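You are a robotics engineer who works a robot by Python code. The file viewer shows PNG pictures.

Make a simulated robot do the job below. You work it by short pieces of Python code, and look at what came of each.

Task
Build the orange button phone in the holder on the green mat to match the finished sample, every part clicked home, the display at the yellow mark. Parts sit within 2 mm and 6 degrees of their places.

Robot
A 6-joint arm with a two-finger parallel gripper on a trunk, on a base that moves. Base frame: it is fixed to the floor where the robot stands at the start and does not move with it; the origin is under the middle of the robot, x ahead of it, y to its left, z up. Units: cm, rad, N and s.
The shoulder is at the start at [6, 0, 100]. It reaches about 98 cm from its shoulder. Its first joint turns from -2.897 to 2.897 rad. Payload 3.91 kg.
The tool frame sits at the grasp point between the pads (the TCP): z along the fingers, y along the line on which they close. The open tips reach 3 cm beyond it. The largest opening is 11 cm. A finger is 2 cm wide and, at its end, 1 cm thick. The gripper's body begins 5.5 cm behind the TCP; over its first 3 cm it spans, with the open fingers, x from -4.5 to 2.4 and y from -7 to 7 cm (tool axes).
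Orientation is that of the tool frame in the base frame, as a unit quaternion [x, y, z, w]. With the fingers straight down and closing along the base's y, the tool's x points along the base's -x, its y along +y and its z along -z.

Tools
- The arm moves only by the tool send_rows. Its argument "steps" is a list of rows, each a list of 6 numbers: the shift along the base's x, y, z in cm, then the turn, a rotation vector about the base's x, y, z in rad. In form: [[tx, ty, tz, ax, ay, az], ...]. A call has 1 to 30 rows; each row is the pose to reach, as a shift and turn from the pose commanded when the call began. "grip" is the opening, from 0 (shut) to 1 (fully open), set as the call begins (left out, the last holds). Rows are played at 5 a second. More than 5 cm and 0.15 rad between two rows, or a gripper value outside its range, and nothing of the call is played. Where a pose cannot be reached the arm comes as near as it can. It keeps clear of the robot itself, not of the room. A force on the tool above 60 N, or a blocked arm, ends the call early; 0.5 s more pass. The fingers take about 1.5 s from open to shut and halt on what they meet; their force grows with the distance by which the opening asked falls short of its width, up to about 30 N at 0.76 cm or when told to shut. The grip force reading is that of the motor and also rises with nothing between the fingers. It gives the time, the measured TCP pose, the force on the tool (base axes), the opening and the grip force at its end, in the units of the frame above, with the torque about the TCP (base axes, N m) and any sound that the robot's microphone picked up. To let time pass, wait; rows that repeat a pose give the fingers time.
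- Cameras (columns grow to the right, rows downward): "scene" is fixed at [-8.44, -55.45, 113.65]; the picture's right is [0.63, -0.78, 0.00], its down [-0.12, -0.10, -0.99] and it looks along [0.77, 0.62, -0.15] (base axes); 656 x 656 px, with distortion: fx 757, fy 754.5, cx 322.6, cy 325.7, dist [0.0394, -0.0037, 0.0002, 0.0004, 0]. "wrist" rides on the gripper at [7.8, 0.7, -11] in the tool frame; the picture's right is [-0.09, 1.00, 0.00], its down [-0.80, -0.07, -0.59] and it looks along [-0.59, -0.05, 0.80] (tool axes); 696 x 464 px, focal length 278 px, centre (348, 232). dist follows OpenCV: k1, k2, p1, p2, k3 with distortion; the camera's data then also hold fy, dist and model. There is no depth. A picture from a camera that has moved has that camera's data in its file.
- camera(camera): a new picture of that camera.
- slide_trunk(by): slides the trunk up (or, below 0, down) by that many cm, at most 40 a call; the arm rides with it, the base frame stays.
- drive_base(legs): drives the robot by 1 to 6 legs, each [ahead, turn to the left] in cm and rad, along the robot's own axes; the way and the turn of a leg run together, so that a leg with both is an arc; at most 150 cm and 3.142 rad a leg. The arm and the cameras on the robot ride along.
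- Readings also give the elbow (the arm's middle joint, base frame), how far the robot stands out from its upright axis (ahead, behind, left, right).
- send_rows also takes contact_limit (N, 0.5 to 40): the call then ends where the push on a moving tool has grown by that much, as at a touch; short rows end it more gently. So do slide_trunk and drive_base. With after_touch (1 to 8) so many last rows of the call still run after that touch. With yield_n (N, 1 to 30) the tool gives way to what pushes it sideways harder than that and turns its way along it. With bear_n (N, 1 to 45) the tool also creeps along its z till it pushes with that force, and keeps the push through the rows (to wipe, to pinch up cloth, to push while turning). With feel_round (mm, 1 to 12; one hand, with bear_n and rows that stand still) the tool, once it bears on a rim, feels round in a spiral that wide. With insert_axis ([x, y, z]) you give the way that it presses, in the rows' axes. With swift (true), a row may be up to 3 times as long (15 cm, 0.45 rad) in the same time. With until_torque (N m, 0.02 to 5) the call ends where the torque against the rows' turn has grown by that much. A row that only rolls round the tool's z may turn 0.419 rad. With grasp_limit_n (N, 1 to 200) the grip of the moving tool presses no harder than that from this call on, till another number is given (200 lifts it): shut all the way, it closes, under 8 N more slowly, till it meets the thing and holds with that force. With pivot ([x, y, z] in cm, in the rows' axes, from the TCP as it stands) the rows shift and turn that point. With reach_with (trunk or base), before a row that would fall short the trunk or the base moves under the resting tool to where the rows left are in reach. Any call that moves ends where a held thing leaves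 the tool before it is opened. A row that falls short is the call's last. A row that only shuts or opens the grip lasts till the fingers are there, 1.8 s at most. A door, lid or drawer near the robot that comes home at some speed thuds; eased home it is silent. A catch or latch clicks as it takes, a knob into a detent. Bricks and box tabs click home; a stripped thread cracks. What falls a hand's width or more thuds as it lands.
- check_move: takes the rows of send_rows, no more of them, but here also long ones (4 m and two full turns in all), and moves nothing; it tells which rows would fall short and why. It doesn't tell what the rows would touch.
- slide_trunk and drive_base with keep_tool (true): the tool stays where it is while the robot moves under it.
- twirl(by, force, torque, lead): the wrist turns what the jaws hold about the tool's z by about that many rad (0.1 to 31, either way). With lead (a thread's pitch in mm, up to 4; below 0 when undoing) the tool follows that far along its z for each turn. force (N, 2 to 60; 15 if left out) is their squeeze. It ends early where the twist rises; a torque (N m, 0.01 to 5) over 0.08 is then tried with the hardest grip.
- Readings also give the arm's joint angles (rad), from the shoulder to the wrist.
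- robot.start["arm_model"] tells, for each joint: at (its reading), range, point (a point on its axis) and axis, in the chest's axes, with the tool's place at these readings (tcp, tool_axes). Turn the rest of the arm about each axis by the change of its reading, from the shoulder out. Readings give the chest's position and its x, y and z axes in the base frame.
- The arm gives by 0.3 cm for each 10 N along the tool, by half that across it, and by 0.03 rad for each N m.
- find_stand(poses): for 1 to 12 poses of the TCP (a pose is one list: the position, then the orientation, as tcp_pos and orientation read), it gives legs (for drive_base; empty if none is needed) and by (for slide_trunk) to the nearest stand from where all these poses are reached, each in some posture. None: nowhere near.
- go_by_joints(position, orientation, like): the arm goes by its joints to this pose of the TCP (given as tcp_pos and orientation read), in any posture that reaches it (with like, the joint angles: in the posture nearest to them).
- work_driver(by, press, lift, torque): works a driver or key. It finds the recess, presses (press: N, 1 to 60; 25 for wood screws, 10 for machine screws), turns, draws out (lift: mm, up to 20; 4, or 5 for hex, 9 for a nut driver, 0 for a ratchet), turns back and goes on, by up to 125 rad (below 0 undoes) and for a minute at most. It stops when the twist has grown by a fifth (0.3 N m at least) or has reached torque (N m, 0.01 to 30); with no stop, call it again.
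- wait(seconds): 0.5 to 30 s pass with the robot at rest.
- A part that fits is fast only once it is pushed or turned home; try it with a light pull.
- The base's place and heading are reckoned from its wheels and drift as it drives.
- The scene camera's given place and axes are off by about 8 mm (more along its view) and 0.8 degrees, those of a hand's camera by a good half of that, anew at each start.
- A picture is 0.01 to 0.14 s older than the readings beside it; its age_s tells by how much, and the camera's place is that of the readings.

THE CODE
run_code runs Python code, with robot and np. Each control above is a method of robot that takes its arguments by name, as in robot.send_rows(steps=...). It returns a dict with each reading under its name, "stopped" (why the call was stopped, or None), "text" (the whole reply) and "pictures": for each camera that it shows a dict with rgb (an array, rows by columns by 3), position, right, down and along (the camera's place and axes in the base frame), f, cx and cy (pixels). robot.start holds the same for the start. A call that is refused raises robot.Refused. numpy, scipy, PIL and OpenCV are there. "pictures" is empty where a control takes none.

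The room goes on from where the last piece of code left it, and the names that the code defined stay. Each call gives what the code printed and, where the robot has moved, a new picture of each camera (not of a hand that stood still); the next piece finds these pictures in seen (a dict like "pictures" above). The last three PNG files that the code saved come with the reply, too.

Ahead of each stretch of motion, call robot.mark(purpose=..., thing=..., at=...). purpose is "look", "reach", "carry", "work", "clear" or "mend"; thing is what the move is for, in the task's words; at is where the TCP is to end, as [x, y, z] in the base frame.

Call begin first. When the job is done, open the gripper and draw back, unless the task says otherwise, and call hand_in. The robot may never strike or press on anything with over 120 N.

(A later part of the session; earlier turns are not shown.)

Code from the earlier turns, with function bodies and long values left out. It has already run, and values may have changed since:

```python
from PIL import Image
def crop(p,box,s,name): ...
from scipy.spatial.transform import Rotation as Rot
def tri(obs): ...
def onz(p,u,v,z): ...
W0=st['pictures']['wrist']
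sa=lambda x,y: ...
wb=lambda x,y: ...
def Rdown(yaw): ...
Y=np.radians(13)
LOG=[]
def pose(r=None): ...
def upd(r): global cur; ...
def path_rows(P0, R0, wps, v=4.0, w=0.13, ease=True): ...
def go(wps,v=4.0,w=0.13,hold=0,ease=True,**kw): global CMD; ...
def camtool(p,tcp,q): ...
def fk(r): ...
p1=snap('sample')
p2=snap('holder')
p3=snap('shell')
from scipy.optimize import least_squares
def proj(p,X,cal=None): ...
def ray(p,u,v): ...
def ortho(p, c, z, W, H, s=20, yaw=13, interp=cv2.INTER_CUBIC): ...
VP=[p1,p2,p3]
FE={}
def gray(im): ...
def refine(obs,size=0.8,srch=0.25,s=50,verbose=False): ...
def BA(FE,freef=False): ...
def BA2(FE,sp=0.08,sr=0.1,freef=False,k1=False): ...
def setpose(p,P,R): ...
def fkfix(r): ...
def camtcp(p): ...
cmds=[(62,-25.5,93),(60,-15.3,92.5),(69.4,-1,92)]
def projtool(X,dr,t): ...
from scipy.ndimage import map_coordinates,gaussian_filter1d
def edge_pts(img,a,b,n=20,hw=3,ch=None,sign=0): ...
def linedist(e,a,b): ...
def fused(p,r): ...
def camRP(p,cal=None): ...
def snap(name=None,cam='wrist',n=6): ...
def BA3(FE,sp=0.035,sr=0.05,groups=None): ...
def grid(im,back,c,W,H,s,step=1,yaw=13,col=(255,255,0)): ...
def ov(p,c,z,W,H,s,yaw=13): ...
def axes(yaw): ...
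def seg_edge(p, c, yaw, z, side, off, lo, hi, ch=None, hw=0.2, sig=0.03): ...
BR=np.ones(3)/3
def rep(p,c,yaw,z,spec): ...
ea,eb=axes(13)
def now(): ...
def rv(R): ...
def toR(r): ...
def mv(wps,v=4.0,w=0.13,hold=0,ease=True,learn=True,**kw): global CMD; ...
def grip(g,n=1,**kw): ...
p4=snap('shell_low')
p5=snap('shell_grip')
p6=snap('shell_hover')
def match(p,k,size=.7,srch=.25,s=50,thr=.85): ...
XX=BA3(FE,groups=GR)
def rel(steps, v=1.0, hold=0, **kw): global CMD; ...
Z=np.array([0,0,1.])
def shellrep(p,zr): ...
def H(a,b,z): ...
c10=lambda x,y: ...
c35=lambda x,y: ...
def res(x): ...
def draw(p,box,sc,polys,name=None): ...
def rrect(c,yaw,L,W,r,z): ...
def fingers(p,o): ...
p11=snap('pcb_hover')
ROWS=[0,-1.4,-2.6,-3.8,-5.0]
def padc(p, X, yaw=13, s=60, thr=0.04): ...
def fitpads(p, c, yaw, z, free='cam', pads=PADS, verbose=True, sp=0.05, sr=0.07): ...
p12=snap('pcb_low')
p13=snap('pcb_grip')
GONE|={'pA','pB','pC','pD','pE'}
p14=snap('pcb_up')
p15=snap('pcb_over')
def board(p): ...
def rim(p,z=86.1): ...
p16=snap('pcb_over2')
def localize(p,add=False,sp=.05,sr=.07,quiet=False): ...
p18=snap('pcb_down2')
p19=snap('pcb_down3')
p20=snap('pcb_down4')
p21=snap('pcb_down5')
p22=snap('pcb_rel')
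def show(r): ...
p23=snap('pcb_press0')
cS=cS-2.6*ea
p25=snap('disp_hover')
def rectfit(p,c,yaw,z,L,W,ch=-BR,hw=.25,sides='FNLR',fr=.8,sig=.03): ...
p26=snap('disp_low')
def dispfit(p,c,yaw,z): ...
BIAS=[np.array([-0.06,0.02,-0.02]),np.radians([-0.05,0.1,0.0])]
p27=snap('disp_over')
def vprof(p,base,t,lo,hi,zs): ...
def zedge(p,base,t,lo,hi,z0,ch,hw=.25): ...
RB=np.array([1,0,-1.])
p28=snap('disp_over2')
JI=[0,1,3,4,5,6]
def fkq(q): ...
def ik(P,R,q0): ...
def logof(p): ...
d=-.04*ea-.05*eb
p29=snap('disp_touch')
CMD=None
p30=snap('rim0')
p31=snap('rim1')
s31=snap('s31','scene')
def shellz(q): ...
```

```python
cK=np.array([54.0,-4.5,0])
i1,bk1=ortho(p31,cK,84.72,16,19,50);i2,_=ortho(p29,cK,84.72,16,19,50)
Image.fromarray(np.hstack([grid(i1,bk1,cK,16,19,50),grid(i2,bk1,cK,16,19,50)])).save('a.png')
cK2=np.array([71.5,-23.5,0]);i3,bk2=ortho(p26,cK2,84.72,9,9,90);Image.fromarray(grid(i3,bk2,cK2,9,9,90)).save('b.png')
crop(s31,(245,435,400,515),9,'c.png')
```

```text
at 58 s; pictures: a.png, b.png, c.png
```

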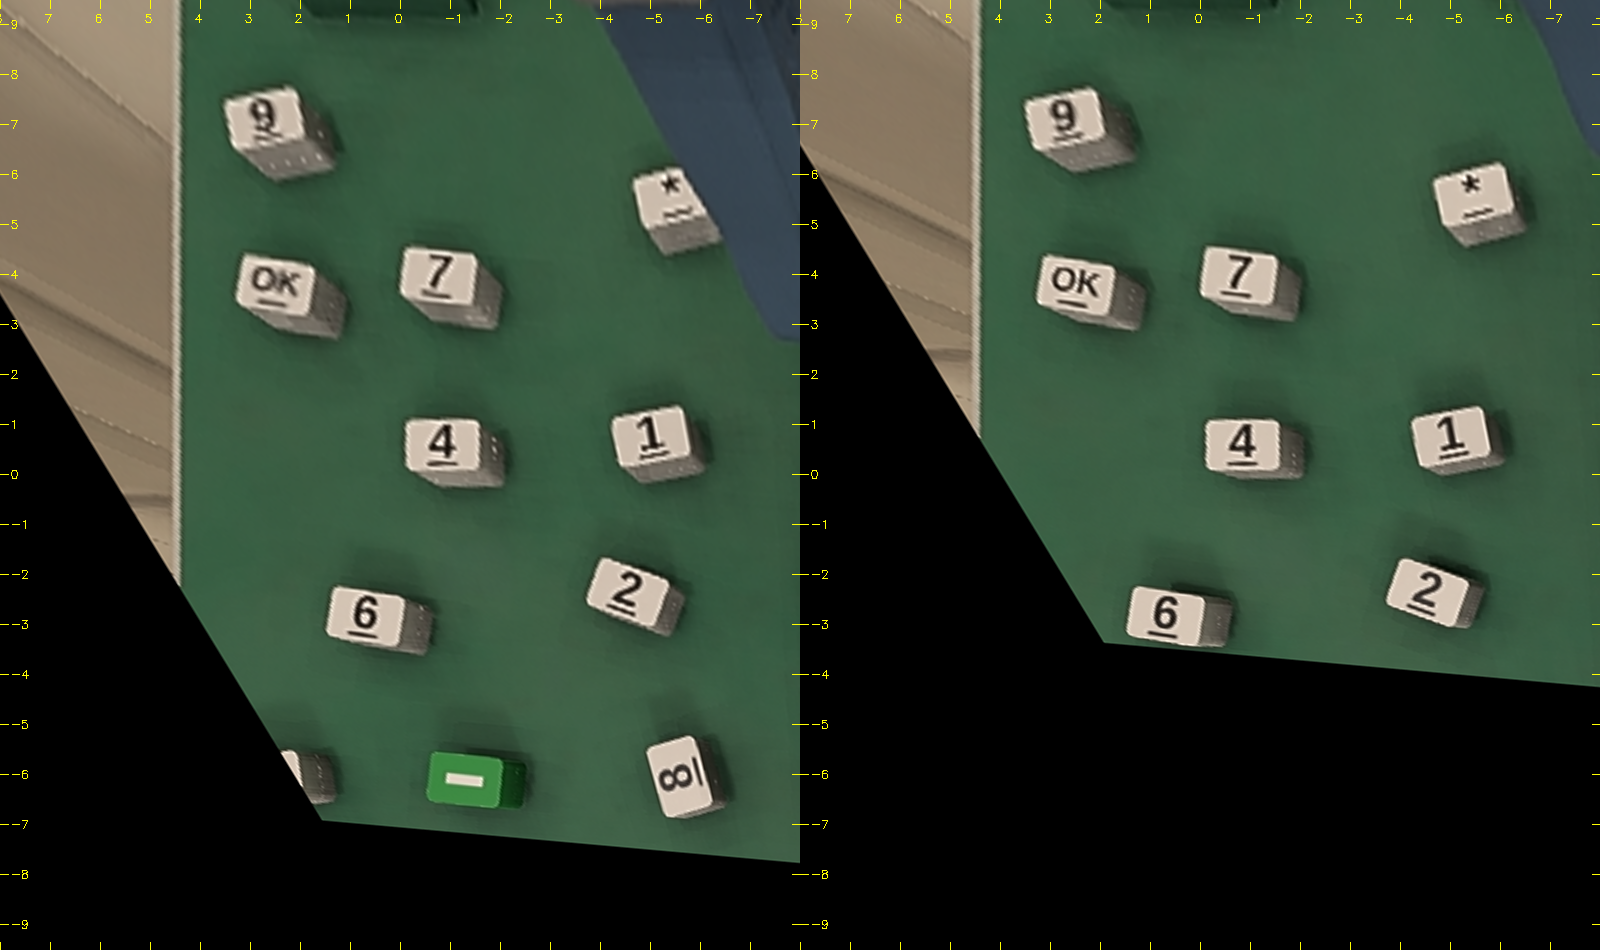

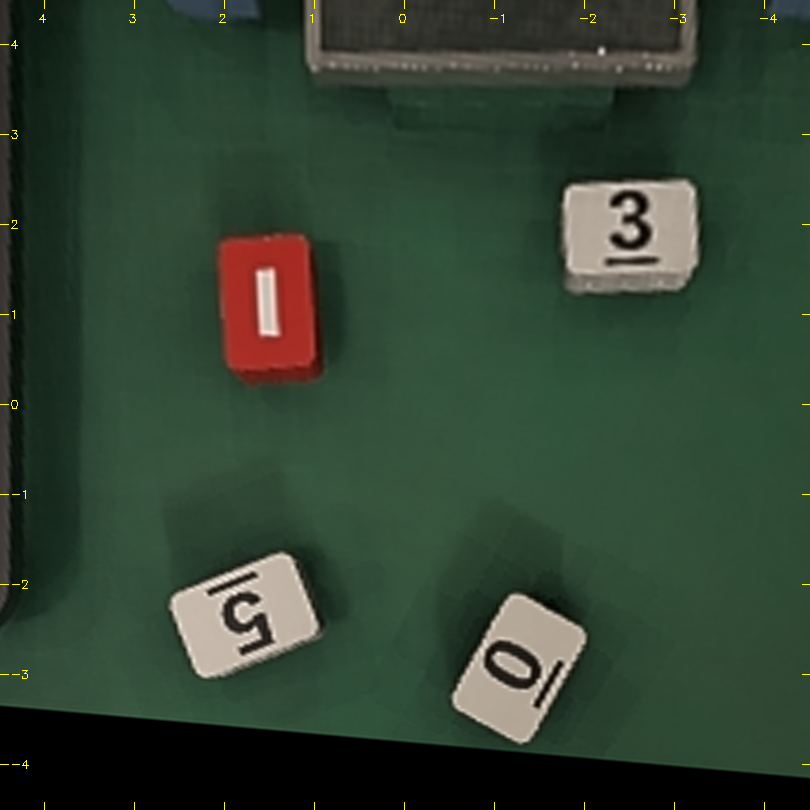

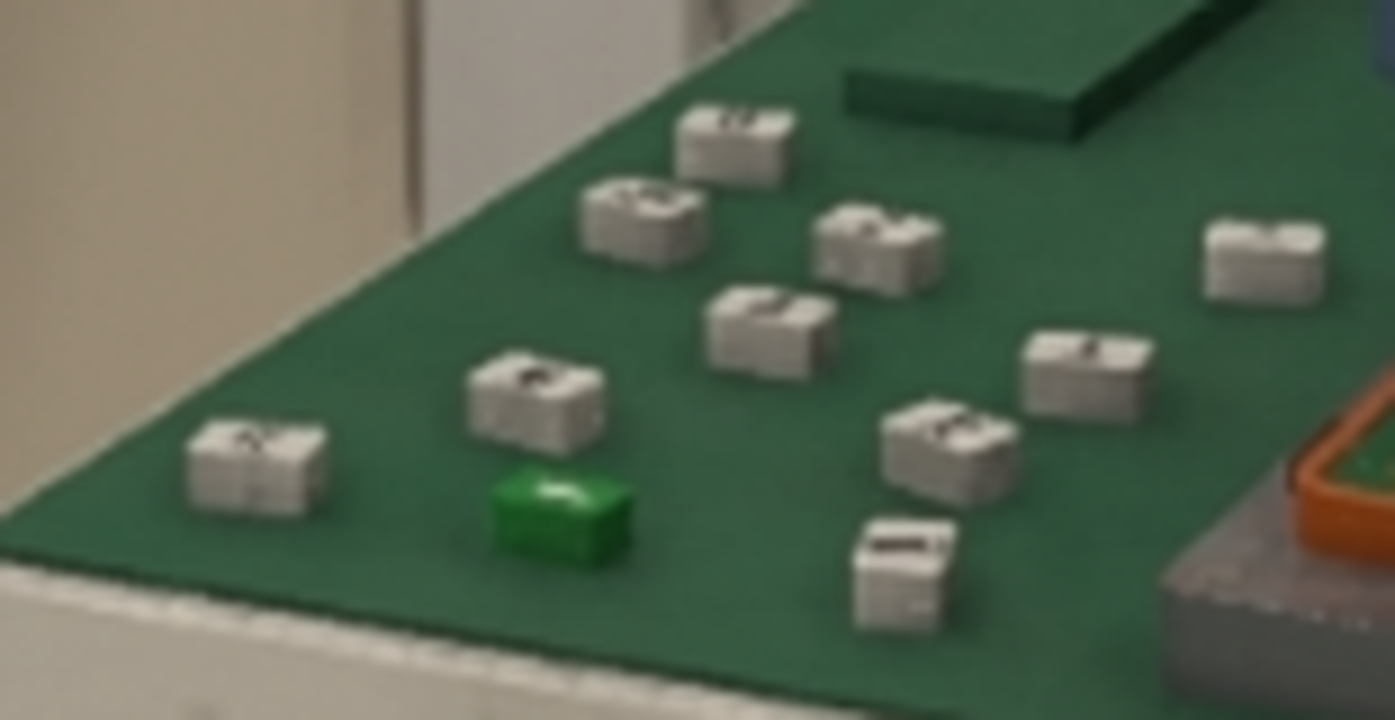

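```python
KZ=84.72;KL,KW=1.08,1.5
def kp(c,a,b): return c+a*ea+b*eb
KEY={'9':(kp(cK,7.1,2.72),25),'OK':(kp(cK,3.78,2.5),2),'7':(kp(cK,3.97,-.77),8),'*':(kp(cK,5.55,-5.5),26),'4':(kp(cK,.58,-.85),13),'1':(kp(cK,.72,-5.03),24),'6':(kp(cK,-2.83,.68),9),'2':(kp(cK,-2.37,-4.58),-5),
'8':(kp(cK,-6.05,-5.6),120),'green':(kp(cK,-6.1,-1.3),10),'3':(kp(cK2,1.97,-2.52),14),'red':(kp(cK2,1.15,1.52),106),'5':(kp(cK2,-2.35,1.75),-144),'0':(kp(cK2,-2.93,-1.3),73)}
KCH={'red':np.array([-1,.2,.2]),'green':np.array([0,-1,0.])}
def keyfit(p,k,c,yaw,z=KZ,its=4):
    for it in range(its):
        c,y2,L,W=rectfit(p,c,yaw,z,KL,KW,KCH.get(k,-BR),.18 if it==0 else .09,fr=.7,sig=.02);yaw=yaw+.8*(y2-yaw)
    return c,yaw,L,W
for k,(c,y) in KEY.items():
    vs=(p25,p26) if k in('3','red','5','0') else (p31,p22,p15) if k in('8','green') else (p29,p27,p2)
    o=[keyfit(q,k,c,y) for q in vs];print(k,[(a[:2].round(2).tolist(),round(float(b),1),round(float(c_),2),round(float(d),2)) for a,b,c_,d in o])
    KEY[k]=(np.median([a[0] for a in o],0),float(np.median([a[1] for a in o])))
ch=onz(s31,245+257/9-.5,435+436/9-.5,KZ);print(ch,onz(W0,220+1166/4-.5,150+150/4-.5,KZ))
Image.fromarray(np.hstack([ov(q,ch,KZ,4,4,90) for q in (p15,p6,W0)])).save('a.png')
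Image.fromarray(ov(p31,H(-3,-8,0),84.0,28,14,45)).save('b.png')
```

```text
9 [([60.32, -0.27], 24.3, 1.03, 1.46), ([60.32, -0.26], 24.1, 1.02, 1.47), ([60.32, -0.26], 24.9, 1.04, 1.47)]
OK [([57.13, -1.23], 3.4, 1.01, 1.47), ([57.14, -1.23], 3.2, 1.01, 1.47), ([57.13, -1.23], 2.7, 1.01, 1.47)]
7 [([58.05, -4.37], 4.8, 1.02, 1.47), ([58.05, -4.36], 3.5, 1.01, 1.47), ([58.05, -4.36], 4.3, 1.0, 1.47)]
* [([60.68, -8.58], 26.8, 1.02, 1.46), ([60.68, -8.58], 27.1, 1.02, 1.46), ([60.68, -8.57], 27.3, 1.02, 1.47)]
4 [([54.77, -5.2], 13.4, 1.01, 1.47), ([54.78, -5.19], 13.3, 1.01, 1.47), ([54.73, -5.2], 7.1, 1.08, 1.47)]
1 [([55.87, -9.22], 23.5, 1.01, 1.46), ([55.88, -9.23], 23.0, 1.01, 1.48), ([55.87, -9.23], 22.6, 1.01, 1.47)]
6 [([51.09, -4.47], 3.7, 1.01, 1.47), ([51.09, -4.47], 3.8, 1.01, 1.47), ([51.09, -4.47], 3.7, 1.01, 1.47)]
2 [([52.74, -9.46], -6.6, 1.01, 1.47), ([52.73, -9.46], -6.8, 1.01, 1.46), ([52.73, -9.46], -6.4, 1.01, 1.47)]
8 [([49.38, -11.3], 119.1, 1.01, 1.47), ([49.38, -11.3], 119.7, 1.01, 1.47), ([49.38, -11.31], 119.2, 1.0, 1.47)]
green [([48.35, -7.14], 7.1, 1.01, 1.46), ([48.35, -7.13], 7.1, 1.0, 1.46), ([48.35, -7.13], 7.1, 1.0, 1.46)]
3 [([73.89, -25.52], 15.2, 1.19, 1.46), ([73.88, -25.53], 15.1, 1.2, 1.47)]
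red [([72.26, -21.75], 106.7, 1.01, 1.47), ([72.26, -21.75], 107.4, 1.02, 1.47)]
5 [([68.81, -22.29], -145.3, 1.02, 1.46), ([68.82, -22.29], -145.3, 1.02, 1.46)]
0 [([68.93, -25.39], 73.4, 1.01, 1.47), ([68.93, -25.39], 73.6, 1.01, 1.47)]
[47.59 -3.1  84.72] [47.423 -3.321 84.72 ]
at 58 s; pictures: a.png, b.png
```

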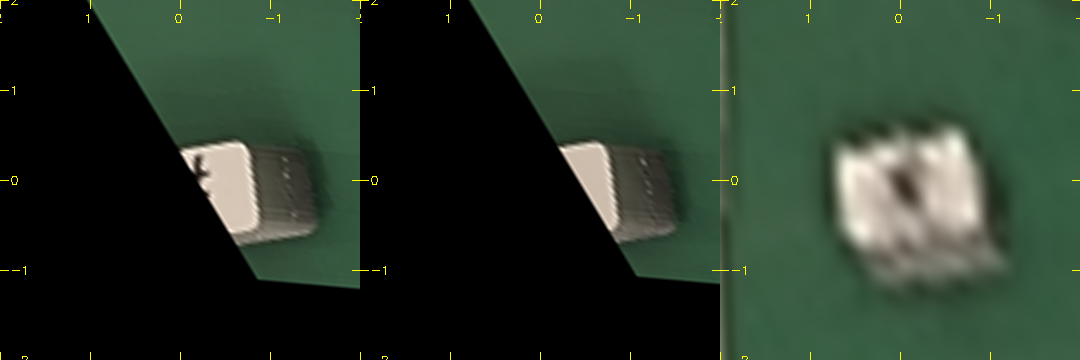

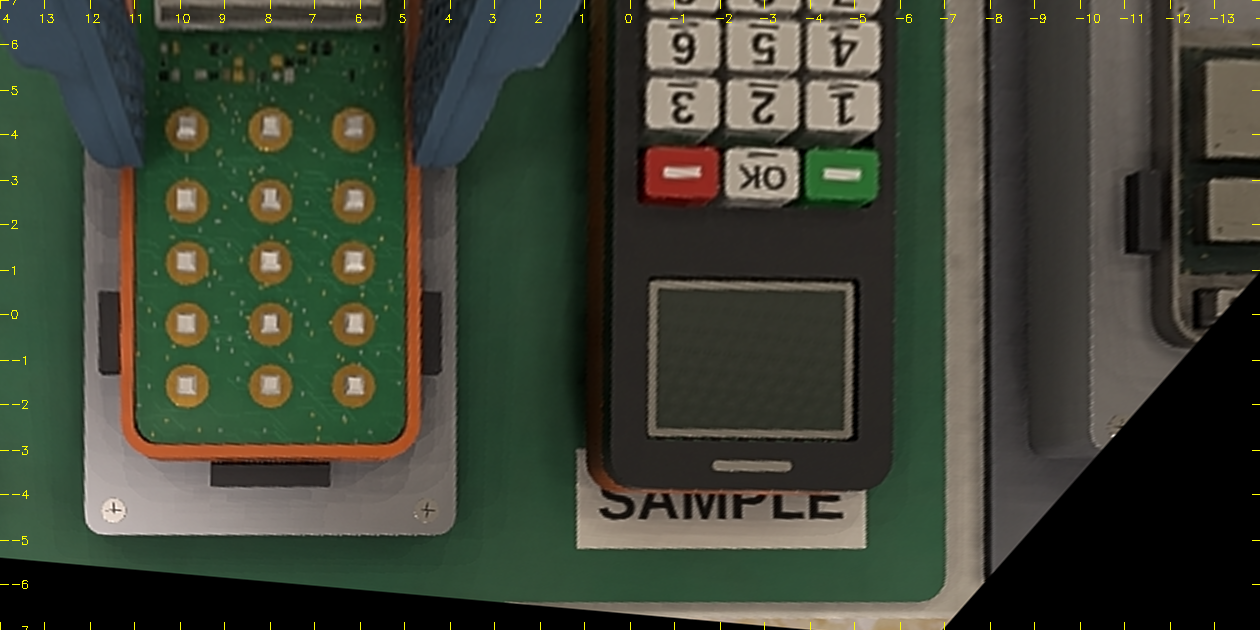

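```python
KL,KW=1.01,1.47;TIP=3.17
c,y=KEY['3'];A,B=axes(y);f=seg_edge(p26,c,y,KZ,'F',.6,-.5,.5,-BR,.15,.02);KEY['3']=(c+(f-KL/2)*A,y);KEY['4']=(np.array([54.775,-5.195,0]),13.3);KEY['#']=(np.array([47.55,-3.2,0]),22)
def addlm(name,p,X):
    FE[name]=[[p,*proj(p,X)]];XX[name]=np.array(X,float)
for k in ('8','green','6','4','OK','0','3'):
    addlm('k'+k,p26 if k in '03' else p31 if k in('8','green') else p29,KEY[k][0]+KZ*Z)
_,bk=ortho(p31,H(-3,-8,0),84.0,28,14,45)
for n,(j,i),z in [('scrNL',(114,510),85.28),('scrNR',(427,510),85.28)]:
    addlm(n,p31,onz(p31,*proj(p31,bk(j,i)),z))
for n,(j,i),z in [('dc3',(651,436),85.07),('dc4',(854,285),85.07)]:
    X=onz(p31,*proj(p31,bk(j,i)),z);o=[[p31,*proj(p31,X)],[p1,*proj(p1,X)]];sc=refine(o,.7);X,e=tri(o);print(n,sc,X,e);FE[n]=o;XX[n]=X
def ss(t): t=np.clip(t,0,1);return t*t*(3-2*t)
def fly(P1,R1,zt,v=3.2,w=.135,**kw):
    # up, over and down in one flowing path
    global CMD
    if CMD is None:
        P,R=now();CMD=(P-BIAS[0],Rot.from_rotvec(-BIAS[1])*R)
    P0,R0=CMD;tgt=np.array(P1,float);Rt=toR(R1);P1=tgt-BIAS[0];R1=Rot.from_rotvec(-BIAS[1])*Rt
    rvv=(R1*R0.inv()).as_rotvec()
    if 'turn' in kw:
        if np.sign(rvv[2])!=np.sign(kw.pop('turn')): rvv=rvv*(1-2*np.pi/np.linalg.norm(rvv))
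    n=int(np.ceil(max(np.linalg.norm((P1-P0)[:2])/v*1.3,np.linalg.norm(rvv)/w*1.2,3)))
    sp=np.ones(n);sp[0]=.45;sp[-1]=.35
    if n>4: sp[-2]=.8;sp[1]=.9
    hs=np.r_[0,0,np.cumsum(sp)/sp.sum()];nd=3 if zt-P1[2]>1.2 else 1;hs=np.r_[hs,np.ones(nd)]
    zs=np.full(len(hs),float(zt));zs[0]=P0[2]+.35*(zt-P0[2]);zs[1]=P0[2]+.8*(zt-P0[2])
    fr=[.12,.5,.85,1] if nd==3 else [.45,1];zs[-len(fr):]=zt+np.array(fr)*(P1[2]-zt)
    rows=[[float(a) for a in np.r_[(P1-P0)[:2]*h,z-P0[2],rvv*h]] for h,z in zip(hs,zs)]
    r=upd(robot.send_rows(steps=rows,**kw));CMD=(P1,R1) if not r['stopped'] else None
    P,R=now();print('   at',P,'err',P-tgt,np.degrees((R*Rt.inv()).as_rotvec()));return r
def keyhand(p,k,c,yaw,z=KZ):
    c,yaw,L,W=keyfit(p,k,c,yaw,z);A,B=axes(yaw)
    if abs(L-KL)>.06:
        f=seg_edge(p,c,yaw,z,'F',L/2,-.5,.5,KCH.get(k,-BR),.12,.02);c=c+(f-KL/2)*A
    X=c+z*Z;t=p['R'].inv().apply(X-p['P']);ty=rv(p['R'])[2]
    print('key',k,X,'yaw',round(yaw,1),'L,W',round(L,2),round(W,2),'in tool',t,'dyaw',round((yaw-ty+180)%360-180,1));return X,yaw,t
ZT=90.9
def reach(k,depth=.38,off=.55,hover=0,**kw):
    c,y=KEY[k];A,B=axes(y);T=c-off*A+(KZ-depth+TIP)*Z
    robot.mark(purpose='reach',thing='key '+k,at=[float(a) for a in T])
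    fly(T+hover*Z,y,ZT,**kw);p=snap('pre'+k,n=4);localize(p)
    X,yw,t=keyhand(p,k,c,y);return p,X,yw,t
BIAS=[np.array([-0.05,0.0,0.0]),np.radians([0,0,0.0])];CMD=None
robot.mark(purpose='clear',thing='orange back shell',at=list(H(0,0,90)))
r=rel([(.9*Z,)],v=.9,ease=False)
pk,X,yw,t=reach('green',grip=.21,grasp_limit_n=14)
s=snap('s','scene');shellz(s)
crop(pk,(230,60,500,290),4,'a.png')
```

```text
dc3 [0.98] [ 53.615 -25.806  85.11 ] [np.float64(0.00028925272736220913), np.float64(0.0002892527273730872)]
dc4 [0.95] [ 57.605 -29.188  85.104] [np.float64(0.009085209713252966), np.float64(0.00908520971325573)]
t 58.9 F [-0.5, -1.2, 0.0] M [-0.01, -0.02, 0.0] open 5.01 gf 0.1 []
   at [ 57.543 -16.858  89.932] [ 0.154  0.02  13.024]
t 61.5 F [-0.2, -0.2, 1.1] M [0.02, 0.01, 0.0] open 2.26 gf 0.0 []
   at [47.644 -7.107 87.336] err [-0.159  0.094 -0.174] [-0.22   0.241 -0.092]
loc n 4 rms px 0.17 -> [47.62  -7.127 87.357] [-0.16   0.31   7.154]
key green [48.339 -7.136 84.72 ] yaw 4.6 L,W 1.02 1.49 in tool [-0.727 -0.092  2.634] dyaw -2.5
shell bottom [np.float64(85.27), np.float64(85.28)]
at 62 s; pictures: scene, wrist, a.png
```

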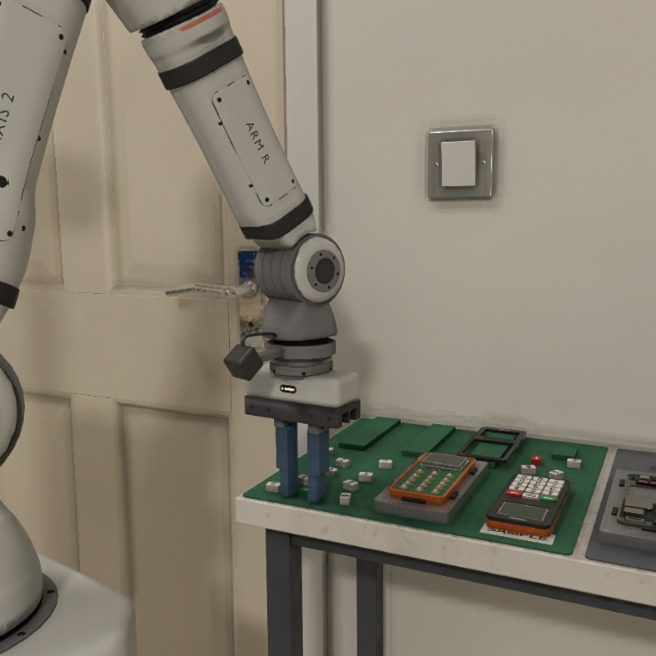

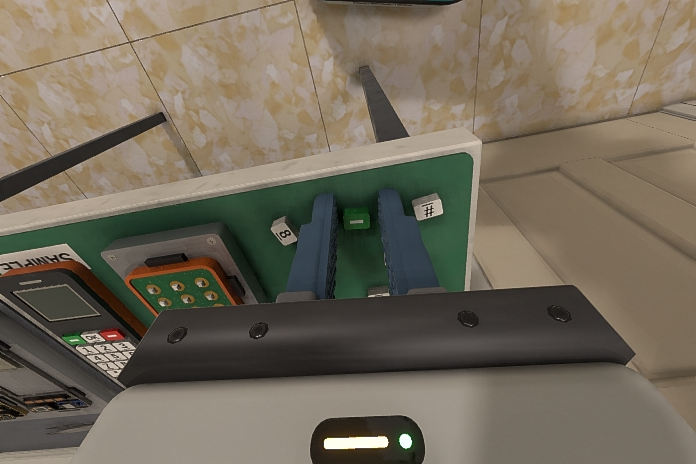

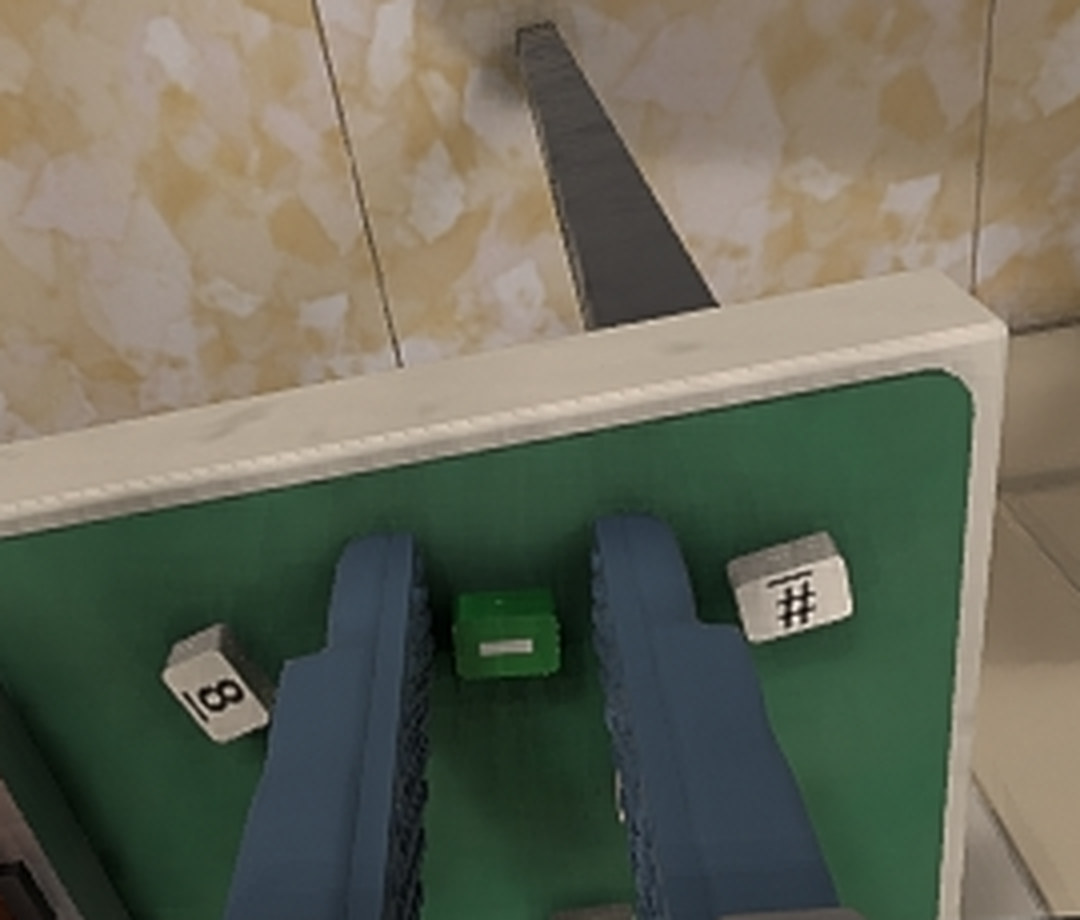

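```python
c,y,L,W=keyfit(pk,'#',*KEY['#']);print('#',c,y,L,W)
A,B=axes(y);f=seg_edge(pk,c,y,KZ,'F',L/2,-.5,.5,-BR,.12,.02);KEY['#']=(c+(f-KL/2)*A,y);addlm('k#',pk,KEY['#'][0]+KZ*Z)
BC=H(.023,-.002,0);BY=13.05;BZ=85.89;KH=.77
SLOT={k:(a,b) for row,a in zip([('green','OK','red'),('1','2','3'),('4','5','6'),('7','8','9'),('*','0','#')],ROWS) for k,b in zip(row,(1.623,0,-1.623))}
def slot(k):
    A,B=axes(BY);a,b=SLOT[k];return BC+a*A+b*B
PLACED=[]
def trim(p,k,depth,off,**kw):
    c,y=KEY[k];A,B=axes(y);T=c-off*A+(KZ-depth+TIP)*Z;d=T-p['P']
    if d[2]<-.3: r=rel([(d*[1,1,.45],),(d,)],v=.5,**kw)
    else: r=rel([(d,)],v=.5,**kw)
def close(k):
    r=grip(0.04,1);p=snap('in'+k,n=4);localize(p,quiet=True);GONE.add('k'+k)
    c,y=KEY[k];ty=rv(p['R'])[2];A,B=axes(y);c=c+((p['P']-c)@B)*B
    X,yw,t=keyhand(p,k,c,y);print('   depth',round(TIP-t[2],2));return p,t
def freepads(): return [(a,b/1.623*1.62) for k,(a,b) in SLOT.items() if k not in PLACED]
def locboard(p):
    # landmarks and free pads together
    ob=localize(p,quiet=True) or {};X=[XX[k] for k in ob];uv=list(ob.values());n0=len(X);A,B=axes(BY)
    for k in SLOT:
        if k in PLACED: continue
        Q=slot(k)+BZ*Z;u=padc(p,Q)
        if u is not None and np.linalg.norm(u-proj(p,Q))<2.5: X.append(Q);uv.append(u)
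    X=np.array(X);uv=np.array(uv);w=np.r_[np.full(n0,1/.15),np.full(len(X)-n0,1/.07)][:,None]
    def res(x):
        p['P']=p['P0']+x[:3];p['R']=Rot.from_rotvec(x[3:])*p['R0'];return np.r_[((proj(p,X)-uv)*w).ravel(),x[:3]/.06,x[3:]/np.radians(.08)]
    s=least_squares(res,np.zeros(6),loss='soft_l1',f_scale=1.5);r=res(s.x);e=proj(p,X)-uv
    print('loc',n0,'+',len(X)-n0,'pads, rms',np.sqrt((e**2).mean()).round(2),p['P'],rv(p['R']))
def keyerr(p,k,t):
    X=p['P']+p['R'].apply(t);d=X-slot(k);A,B=axes(BY)
    print('key',k,'off a %.3f b %.3f above seat %.3f yaw %.2f'%(d@A,d@B,X[2]-BZ-KH,rv(p['R'])[2]-BY));return slot(k)+(BZ+KH)*Z-X
def carry(k,t,h=.95):
    Rt=Rdown(np.radians(BY));T=slot(k)+(BZ+KH)*Z-Rt.apply(t)
    robot.mark(purpose='carry',thing='key '+k,at=[float(a) for a in T])
    fly(T+h*Z,BY,max(ZT,T[2]+h+.3));p=snap('over'+k,n=4);locboard(p);d=keyerr(p,k,t)
    X=p['P']+p['R'].apply(t);_,_,t2=keyhand(p,k,X*[1,1,0],BY,X[2])
    return p,d,t2
trim(pk,'green',.40,.35)
pk,t=close('green')
```

```text
# [47.534 -3.207  0.   ] 22.0 0.8675000000000002 1.4700000000000002
t 62.3 F [-0.2, 0.0, -0.6] M [-0.01, 0.0, -0.03] open 2.26 gf 0.1 []
   at [48.032 -7.195 87.554] [-0.208  0.255  7.019]
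t 63.6 F [0.2, -0.4, 1.3] M [-0.02, 0.03, 0.03] open 1.38 gf 14.4 ['mean force: [0.03, 0.04, 0.01]']
key green [48.342 -7.087 84.72 ] yaw 2.8 L,W 1.12 1.46 in tool [-0.356  0.072  2.78 ] dyaw -4.3
   depth 0.39
at 64 s; pictures: scene, wrist
```

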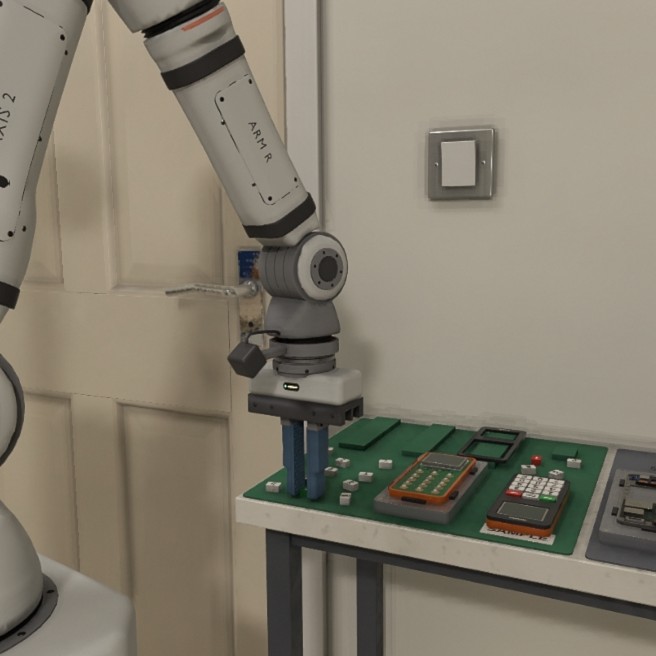

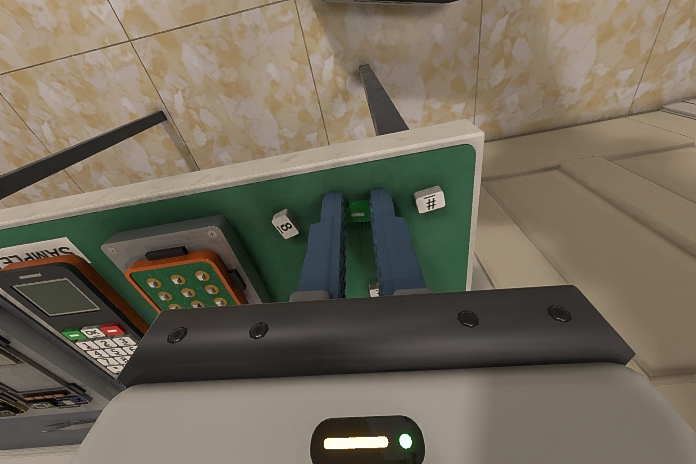

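```python
SZ=85.385;ctr=[];ab=[]
for k,(a,b) in SLOT.items():
    c0=cS-a*ea-b*eb;c,y,L,W=rectfit(p1,c0,13,SZ,KL,KW,KCH.get(k,-BR),.07,fr=.7,sig=.02);c,y,L,W=rectfit(p1,c,y,SZ,KL,KW,KCH.get(k,-BR),.06,fr=.7,sig=.02)
    ctr.append(c);ab.append((a,b));print(k,((c-c0)@ea).round(3),((c-c0)@eb).round(3),round(y,1),round(L,2),round(W,2),end=' | ')
ctr=np.array(ctr);ab=np.array(ab)
def res(x):
    A,B=axes(x[2]);return (np.r_[x[:2],0]+ab[:,:1]*A+ab[:,1:]*B-ctr)[:,:2].ravel()
s=least_squares(res,[cS[0],cS[1],193],loss='soft_l1',f_scale=.01);SX=s.x;print('\n',SX,np.abs(res(SX)).max())
GA,GB=np.meshgrid(np.arange(-.44,.441,.02),np.arange(-.62,.621,.02),indexing='ij')
from scipy.ndimage import gaussian_filter
def samp(p,c,yaw,z,k):
    A,B=axes(yaw);uv=proj(p,np.array([c[0],c[1],z])+GA[...,None]*A+GB[...,None]*B)
    im=p['rgb'].astype(float);im=im[...,2] if k in('red','green') else im.mean(2)
    v=gaussian_filter(map_coordinates(im,[uv[...,1],uv[...,0]],order=1,mode='nearest'),1.5,mode='nearest');v=v-v.mean();return v/np.linalg.norm(v)
TPL={}
for k,(a,b) in SLOT.items():
    A,B=axes(SX[2]);TPL[k]=samp(p1,np.r_[SX[:2],0]+a*A+b*B,SX[2],SZ,k)
from scipy.optimize import minimize
def keytpl(p,k,c,yaw,z,srch=.2):
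    A,B=axes(yaw);c=np.array([c[0],c[1],0.])
    f=lambda x:-(samp(p,c+x[0]*A+x[1]*B,yaw+x[2]*50,z,k)*TPL[k]).sum()
    g=np.arange(-srch,srch+.01,.05);x0=min(((a,b,0) for a in g for b in g),key=f)
    s=minimize(f,x0,method='Nelder-Mead',options=dict(xatol=1e-3,fatol=1e-5,initial_simplex=np.array(x0)+np.vstack([np.zeros(3),np.eye(3)*.03])))
    return c+s.x[0]*A+s.x[1]*B,yaw+s.x[2]*50,-s.fun
for k,(c,y) in KEY.items():
    q=p26 if k in('3','red','5','0') else p31 if k in('8','green') else pk if k=='#' else p29
    c2,y2,sc=keytpl(q,k,c,y,KZ);A,B=axes(y);print(k,((c2-c)@A).round(3),((c2-c)@B).round(3),round(y2-y,1),round(sc,2),end=' | ')
for k in('red','green'):
    q=p26 if k=='red' else p31;c,y=KEY[k];c2,y2,sc=keytpl(q,k,c,y+180,KZ);A,B=axes(y);print('\nflipped',k,((c2-c)@A).round(3),((c2-c)@B).round(3),round(y2-y-180,1),round(sc,3))
def keyhand(p,k,c,yaw,z=KZ):
    c,yaw,sc=keytpl(p,k,c,yaw,z);X=c+z*Z;t=p['R'].inv().apply(X-p['P']);ty=np.degrees(np.arctan2(*(-p['R'].apply([1,0,0]))[1::-1]))
    print('key',k,X,'yaw',round(yaw,1),'match',round(sc,2),'in tool',t,'dyaw',round((yaw-ty+180)%360-180,1));return X,yaw,t
X,yw,t=keyhand(pk,'green',*KEY['green'])
```

```text
green -0.005 0.04 11.2 1.02 1.48 | OK 0.015 0.032 11.3 1.02 1.48 | red 0.033 0.034 12.0 1.01 1.5 | 1 -0.007 0.025 12.2 1.01 1.48 | 2 0.016 0.02 12.0 1.02 1.47 | 3 0.035 0.012 11.5 1.01 1.48 | 4 -0.002 0.01 11.9 1.01 1.49 | 5 0.014 0.005 13.7 1.02 1.48 | 6 0.031 -0.004 12.9 1.02 1.45 | 7 -0.007 -0.008 12.3 1.01 1.48 | 8 0.016 -0.009 12.5 1.02 1.48 | 9 0.031 -0.018 10.6 1.02 1.44 | * 0.0 -0.023 14.2 1.02 1.48 | 0 0.018 -0.015 10.2 1.02 1.48 | # 0.034 -0.015 13.8 1.03 1.48 | 
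 [ 59.234 -26.653 192.359] 0.009780857292014389
9 0.007 -0.006 1.2 0.96 | OK 0.001 -0.0 0.0 0.97 | 7 -0.002 0.002 2.7 0.98 | * 0.005 0.004 -1.5 0.95 | 4 0.002 0.003 1.2 0.98 | 1 -0.002 0.01 0.1 0.98 | 6 0.002 -0.004 -1.5 0.98 | 2 -0.002 -0.0 -0.6 0.98 | 8 0.002 -0.003 -0.9 0.96 | green 0.001 0.004 -1.5 1.0 | 3 0.005 -0.01 -0.3 0.98 | red 0.0 -0.003 -2.1 0.99 | 5 -0.01 -0.01 -0.8 0.97 | 0 0.005 -0.011 2.0 0.96 | # 0.001 -0.003 -1.4 0.95 | 
flipped red -0.003 0.007 -2.1 0.993

flipped green -0.002 0.003 -1.5 0.995
key green [48.355 -7.141 84.72 ] yaw 4.1 match 0.96 in tool [-0.362  0.016  2.78 ] dyaw -3.1
at 64 s; pictures: none, as the robot has not moved
```

```python
t=np.array([t[0],0.005,t[2]])
po,d,t2=carry('green',t,h=.5)
crop(po,(260,90,460,290),5,'a.png')
```

```text
t 65.7 F [0.8, 0.0, -0.3] M [0.0, 0.0, 0.01] open 1.38 gf 14.6 []
   at [ 56.74  -15.308  89.853] err [-0.118  0.015 -0.087] [-0.062  0.358 -0.107]
loc 24 + 13 pads, rms 0.08 [ 56.773 -15.397  89.883] [-0.041  0.324 12.895]
key green off a -0.115 b -0.054 above seat 0.441 yaw -0.15
key green [ 57.112 -15.32   87.101] yaw 10.3 match 0.98 in tool [-0.363 -0.     2.78 ] dyaw -2.6
at 66 s; pictures: scene, wrist, a.png
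```

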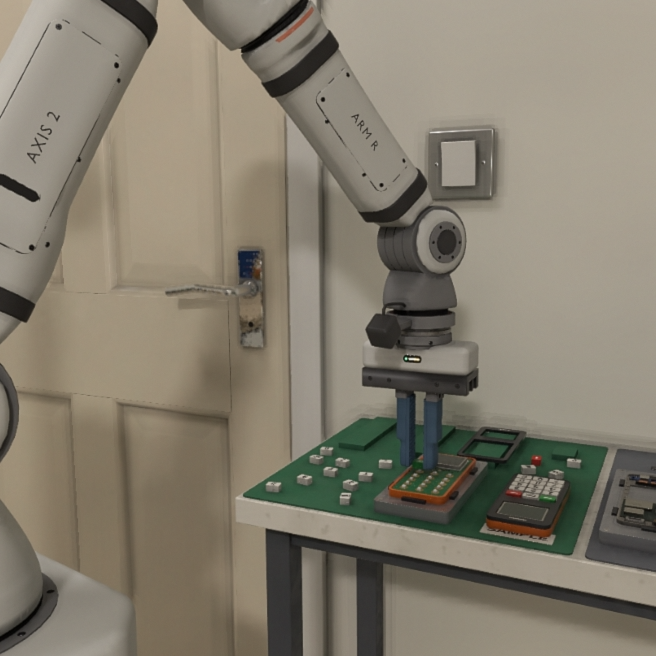

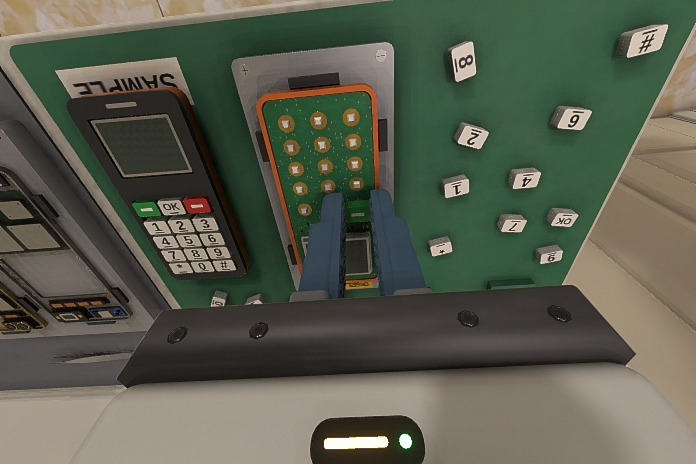

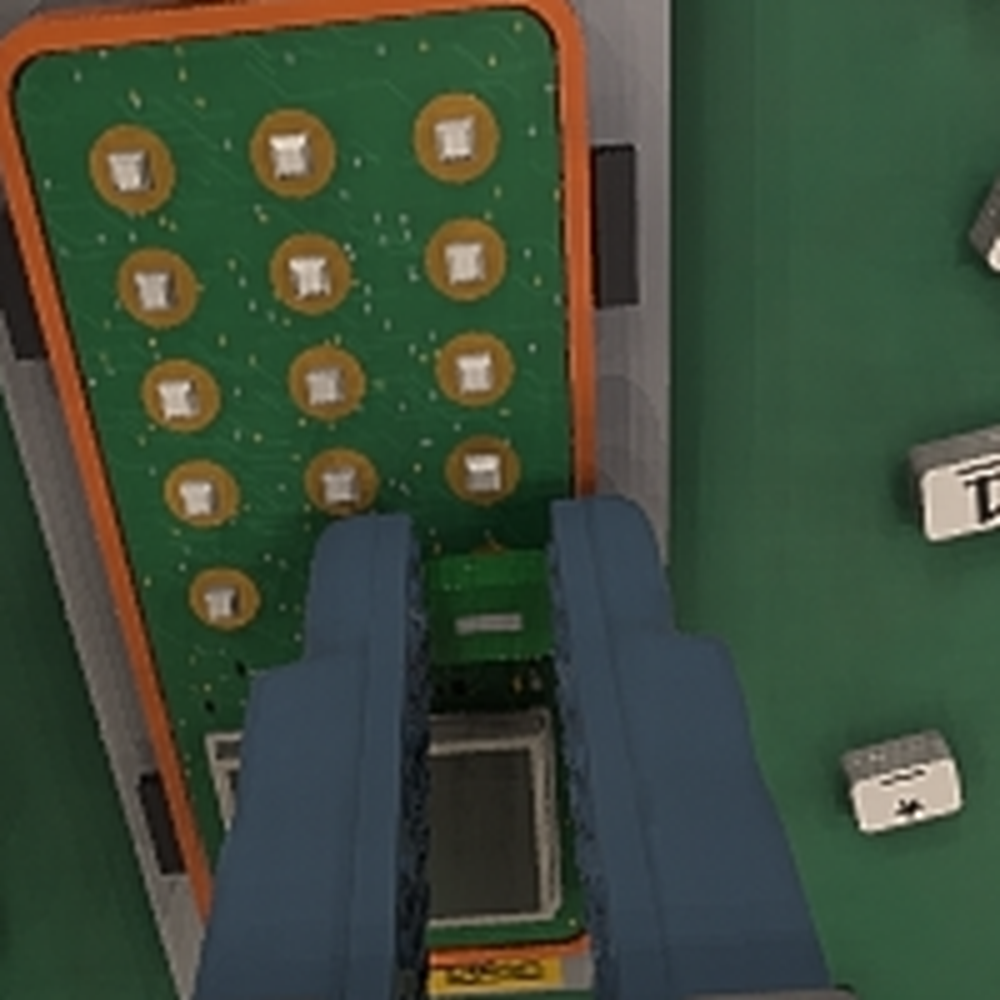

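```python
def insert(k,d,t,lim=5,g=.85,extra=.3):
    robot.mark(purpose='work',thing='key '+k,at=[float(a) for a in now()[0]+d])
    dl=d*[g,g,0];h=-d[2]
    st_=[(dl-min(.12,h*.2)*Z,)]+([(dl-(h-.3)*Z,)] if h>.6 else [])+[(dl-(h+extra)*Z,)]
    global CMD
    P0,R0=CMD;zs=[-min(.08,h*.15)]
    while zs[-1]>-(h+extra)+1e-6:
        zs.append(max(zs[-1]-(.22 if zs[-1]>-(h-.5) else .1),-(h+extra)))
    rows=[[float(dl[0]),float(dl[1]),float(z),0,0,0] for z in zs]
    r=upd(robot.send_rows(steps=rows,contact_limit=lim));CMD=None if r['stopped'] else (P0+dl+zs[-1]*Z,R0)
    p=snap('down'+k,n=4);locboard(p);d=keyerr(p,k,t);X=p['P']+p['R'].apply(t);keyhand(p,k,X*[1,1,0],BY,X[2])
    return p,d,'snap' in r['text']
pd,d,ok=insert('green',d,t)
crop(pd,(260,90,460,290),5,'a.png')
```

```text
t 67.6 F [1.9, -2.1, -2.0] M [-0.08, -0.03, -0.05] open 1.38 gf 14.1 ['heard: snap', 'stopped in row 7: the force on the tool changed by as much as was asked']
loc 24 + 13 pads, rms 0.09 [ 56.848 -15.297  89.384] [-0.364  0.13  12.839]
key green off a -0.012 b 0.009 above seat -0.057 yaw -0.21
key green [ 57.198 -15.237  86.603] yaw 10.5 match 0.98 in tool [-0.363 -0.002  2.78 ] dyaw -2.3
at 68 s; pictures: scene, wrist, a.png
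```

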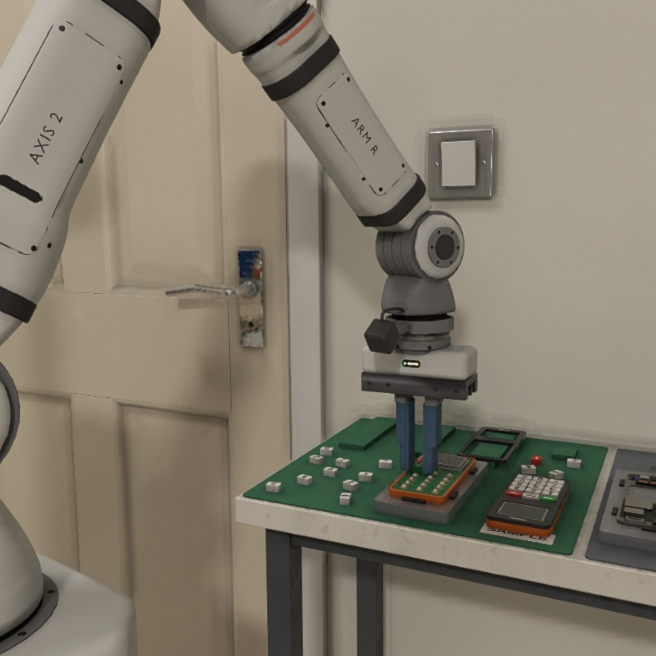

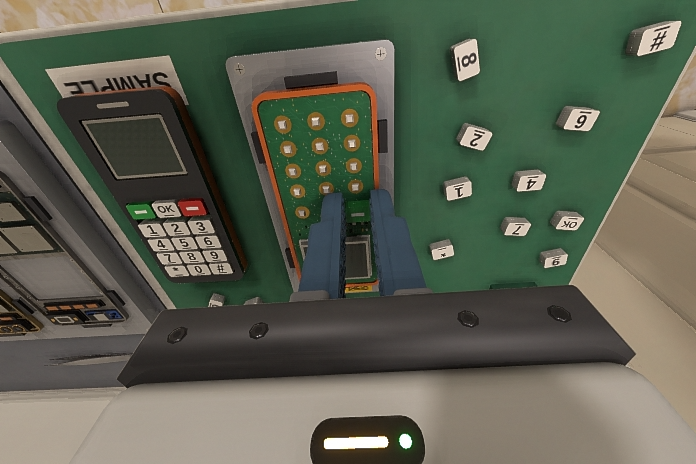

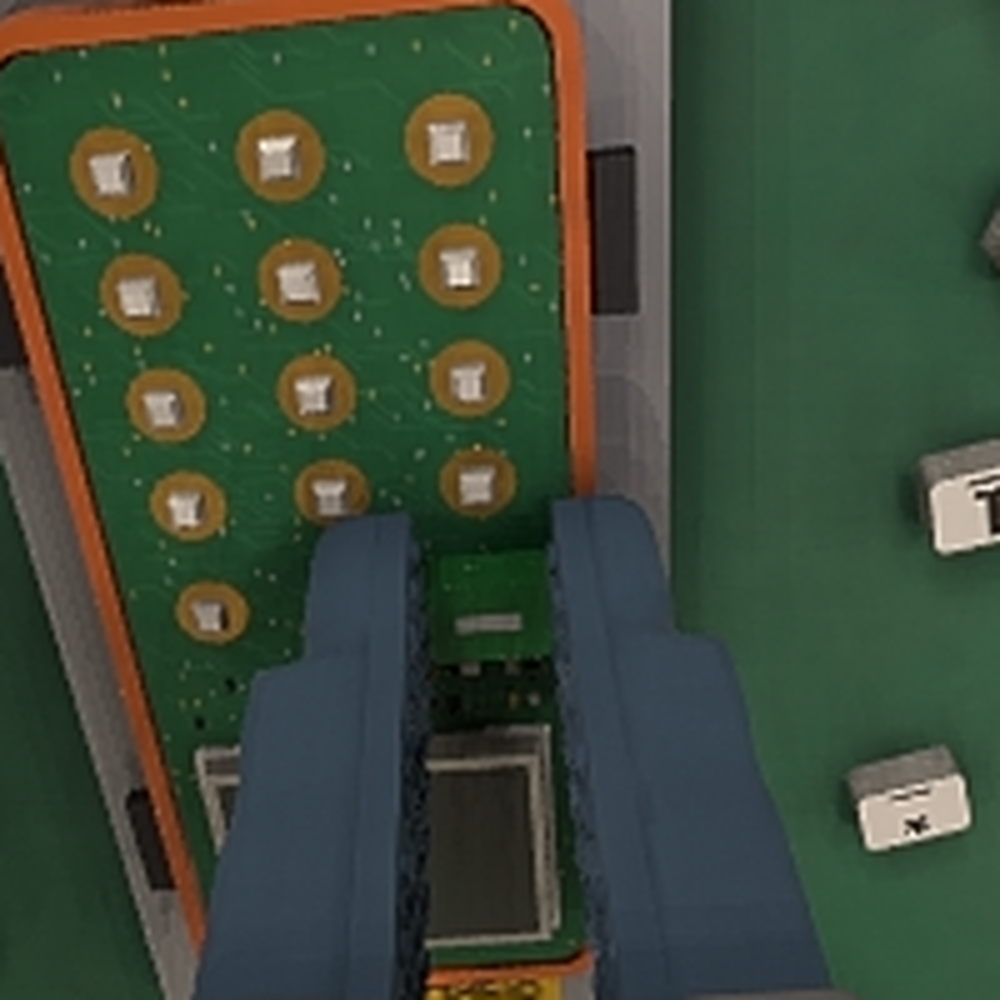

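```python
KH=.715
def release(k,g=.205):
    robot.mark(purpose='clear',thing='key '+k,at=[float(a) for a in now()[0]+[0,0,1.2]])
    r=grip(g,1);PLACED.append(k)
def fetch(k,depth=.38,off=.55,**kw):
    p,X,yw,t=reach(k,depth,off,hover=.75,**kw)
    KEY[k]=(X*[1,1,0],KEY[k][1])
    trim(p,k,depth,off)
    p,t=close(k);return p,np.array([t[0],0.0,t[2]])
def placed(p,ks=None):
    out=[]
    for k in ks or PLACED:
        c,y,sc=keytpl(p,k,slot(k),BY,BZ+KH,.15);d=c-slot(k);out.append('%s(%.2f,%.2f,%.0f,m%.2f)'%(k,d@ea,d@eb,y-BY,sc))
    print('placed:',' '.join(out))
BIAS=[np.array([-0.12,0.03,-0.05]),np.radians([-.1,.2,0.0])]
release('green')
pk,t=fetch('1')
po,d,t2=carry('1',t,h=.95)
crop(po,(260,90,460,290),5,'a.png')
```

```text
t 68.6 F [-0.4, 0.0, -0.1] M [-0.01, -0.01, 0.01] open 2.28 gf 0.0 ['mean force: [-0.16, -0.15, 0.33]']
t 70.5 F [0.7, -0.7, -0.3] M [0.06, 0.0, 0.04] open 2.28 gf 0.1 []
   at [55.31  -9.458 88.352] err [-0.055 -0.017  0.092] [0.152 0.06  0.049]
loc n 17 rms px 0.09 -> [55.292 -9.479 88.339] [ 0.144 -0.004 23.047]
key 1 [55.861 -9.22  84.72 ] yaw 22.6 match 0.96 in tool [-0.624  0.007  3.619] dyaw -0.4
t 71.6 F [0.4, -0.1, 0.4] M [0.01, 0.02, 0.02] open 2.28 gf 0.0 []
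   at [55.3   -9.392 87.525] [ 0.16  -0.005 23.03 ]
t 72.6 F [0.0, -1.4, 0.1] M [-0.01, -0.03, 0.02] open 1.38 gf 11.4 ['mean force: [0.07, -0.2, 0.02]']
key 1 [55.851 -9.185 84.72 ] yaw 23.2 match 0.93 in tool [-0.554 -0.001  2.873] dyaw 0.2
   depth 0.3
t 74.2 F [0.1, -0.1, 0.1] M [0.01, 0.02, -0.02] open 1.37 gf 14.5 []
   at [ 55.309 -15.549  90.485] err [0.003 0.129 0.057] [ 0.161  0.192 -0.112]
loc 22 + 11 pads, rms 0.09 [ 55.261 -15.587  90.478] [ 0.18   0.196 13.035]
key 1 off a -0.033 b 0.108 above seat 0.999 yaw -0.01
key 1 [ 55.788 -15.453  87.604] yaw 12.9 match 0.8 in tool [-0.552  0.002  2.873] dyaw -0.2
at 74 s; pictures: scene, wrist, a.png
```

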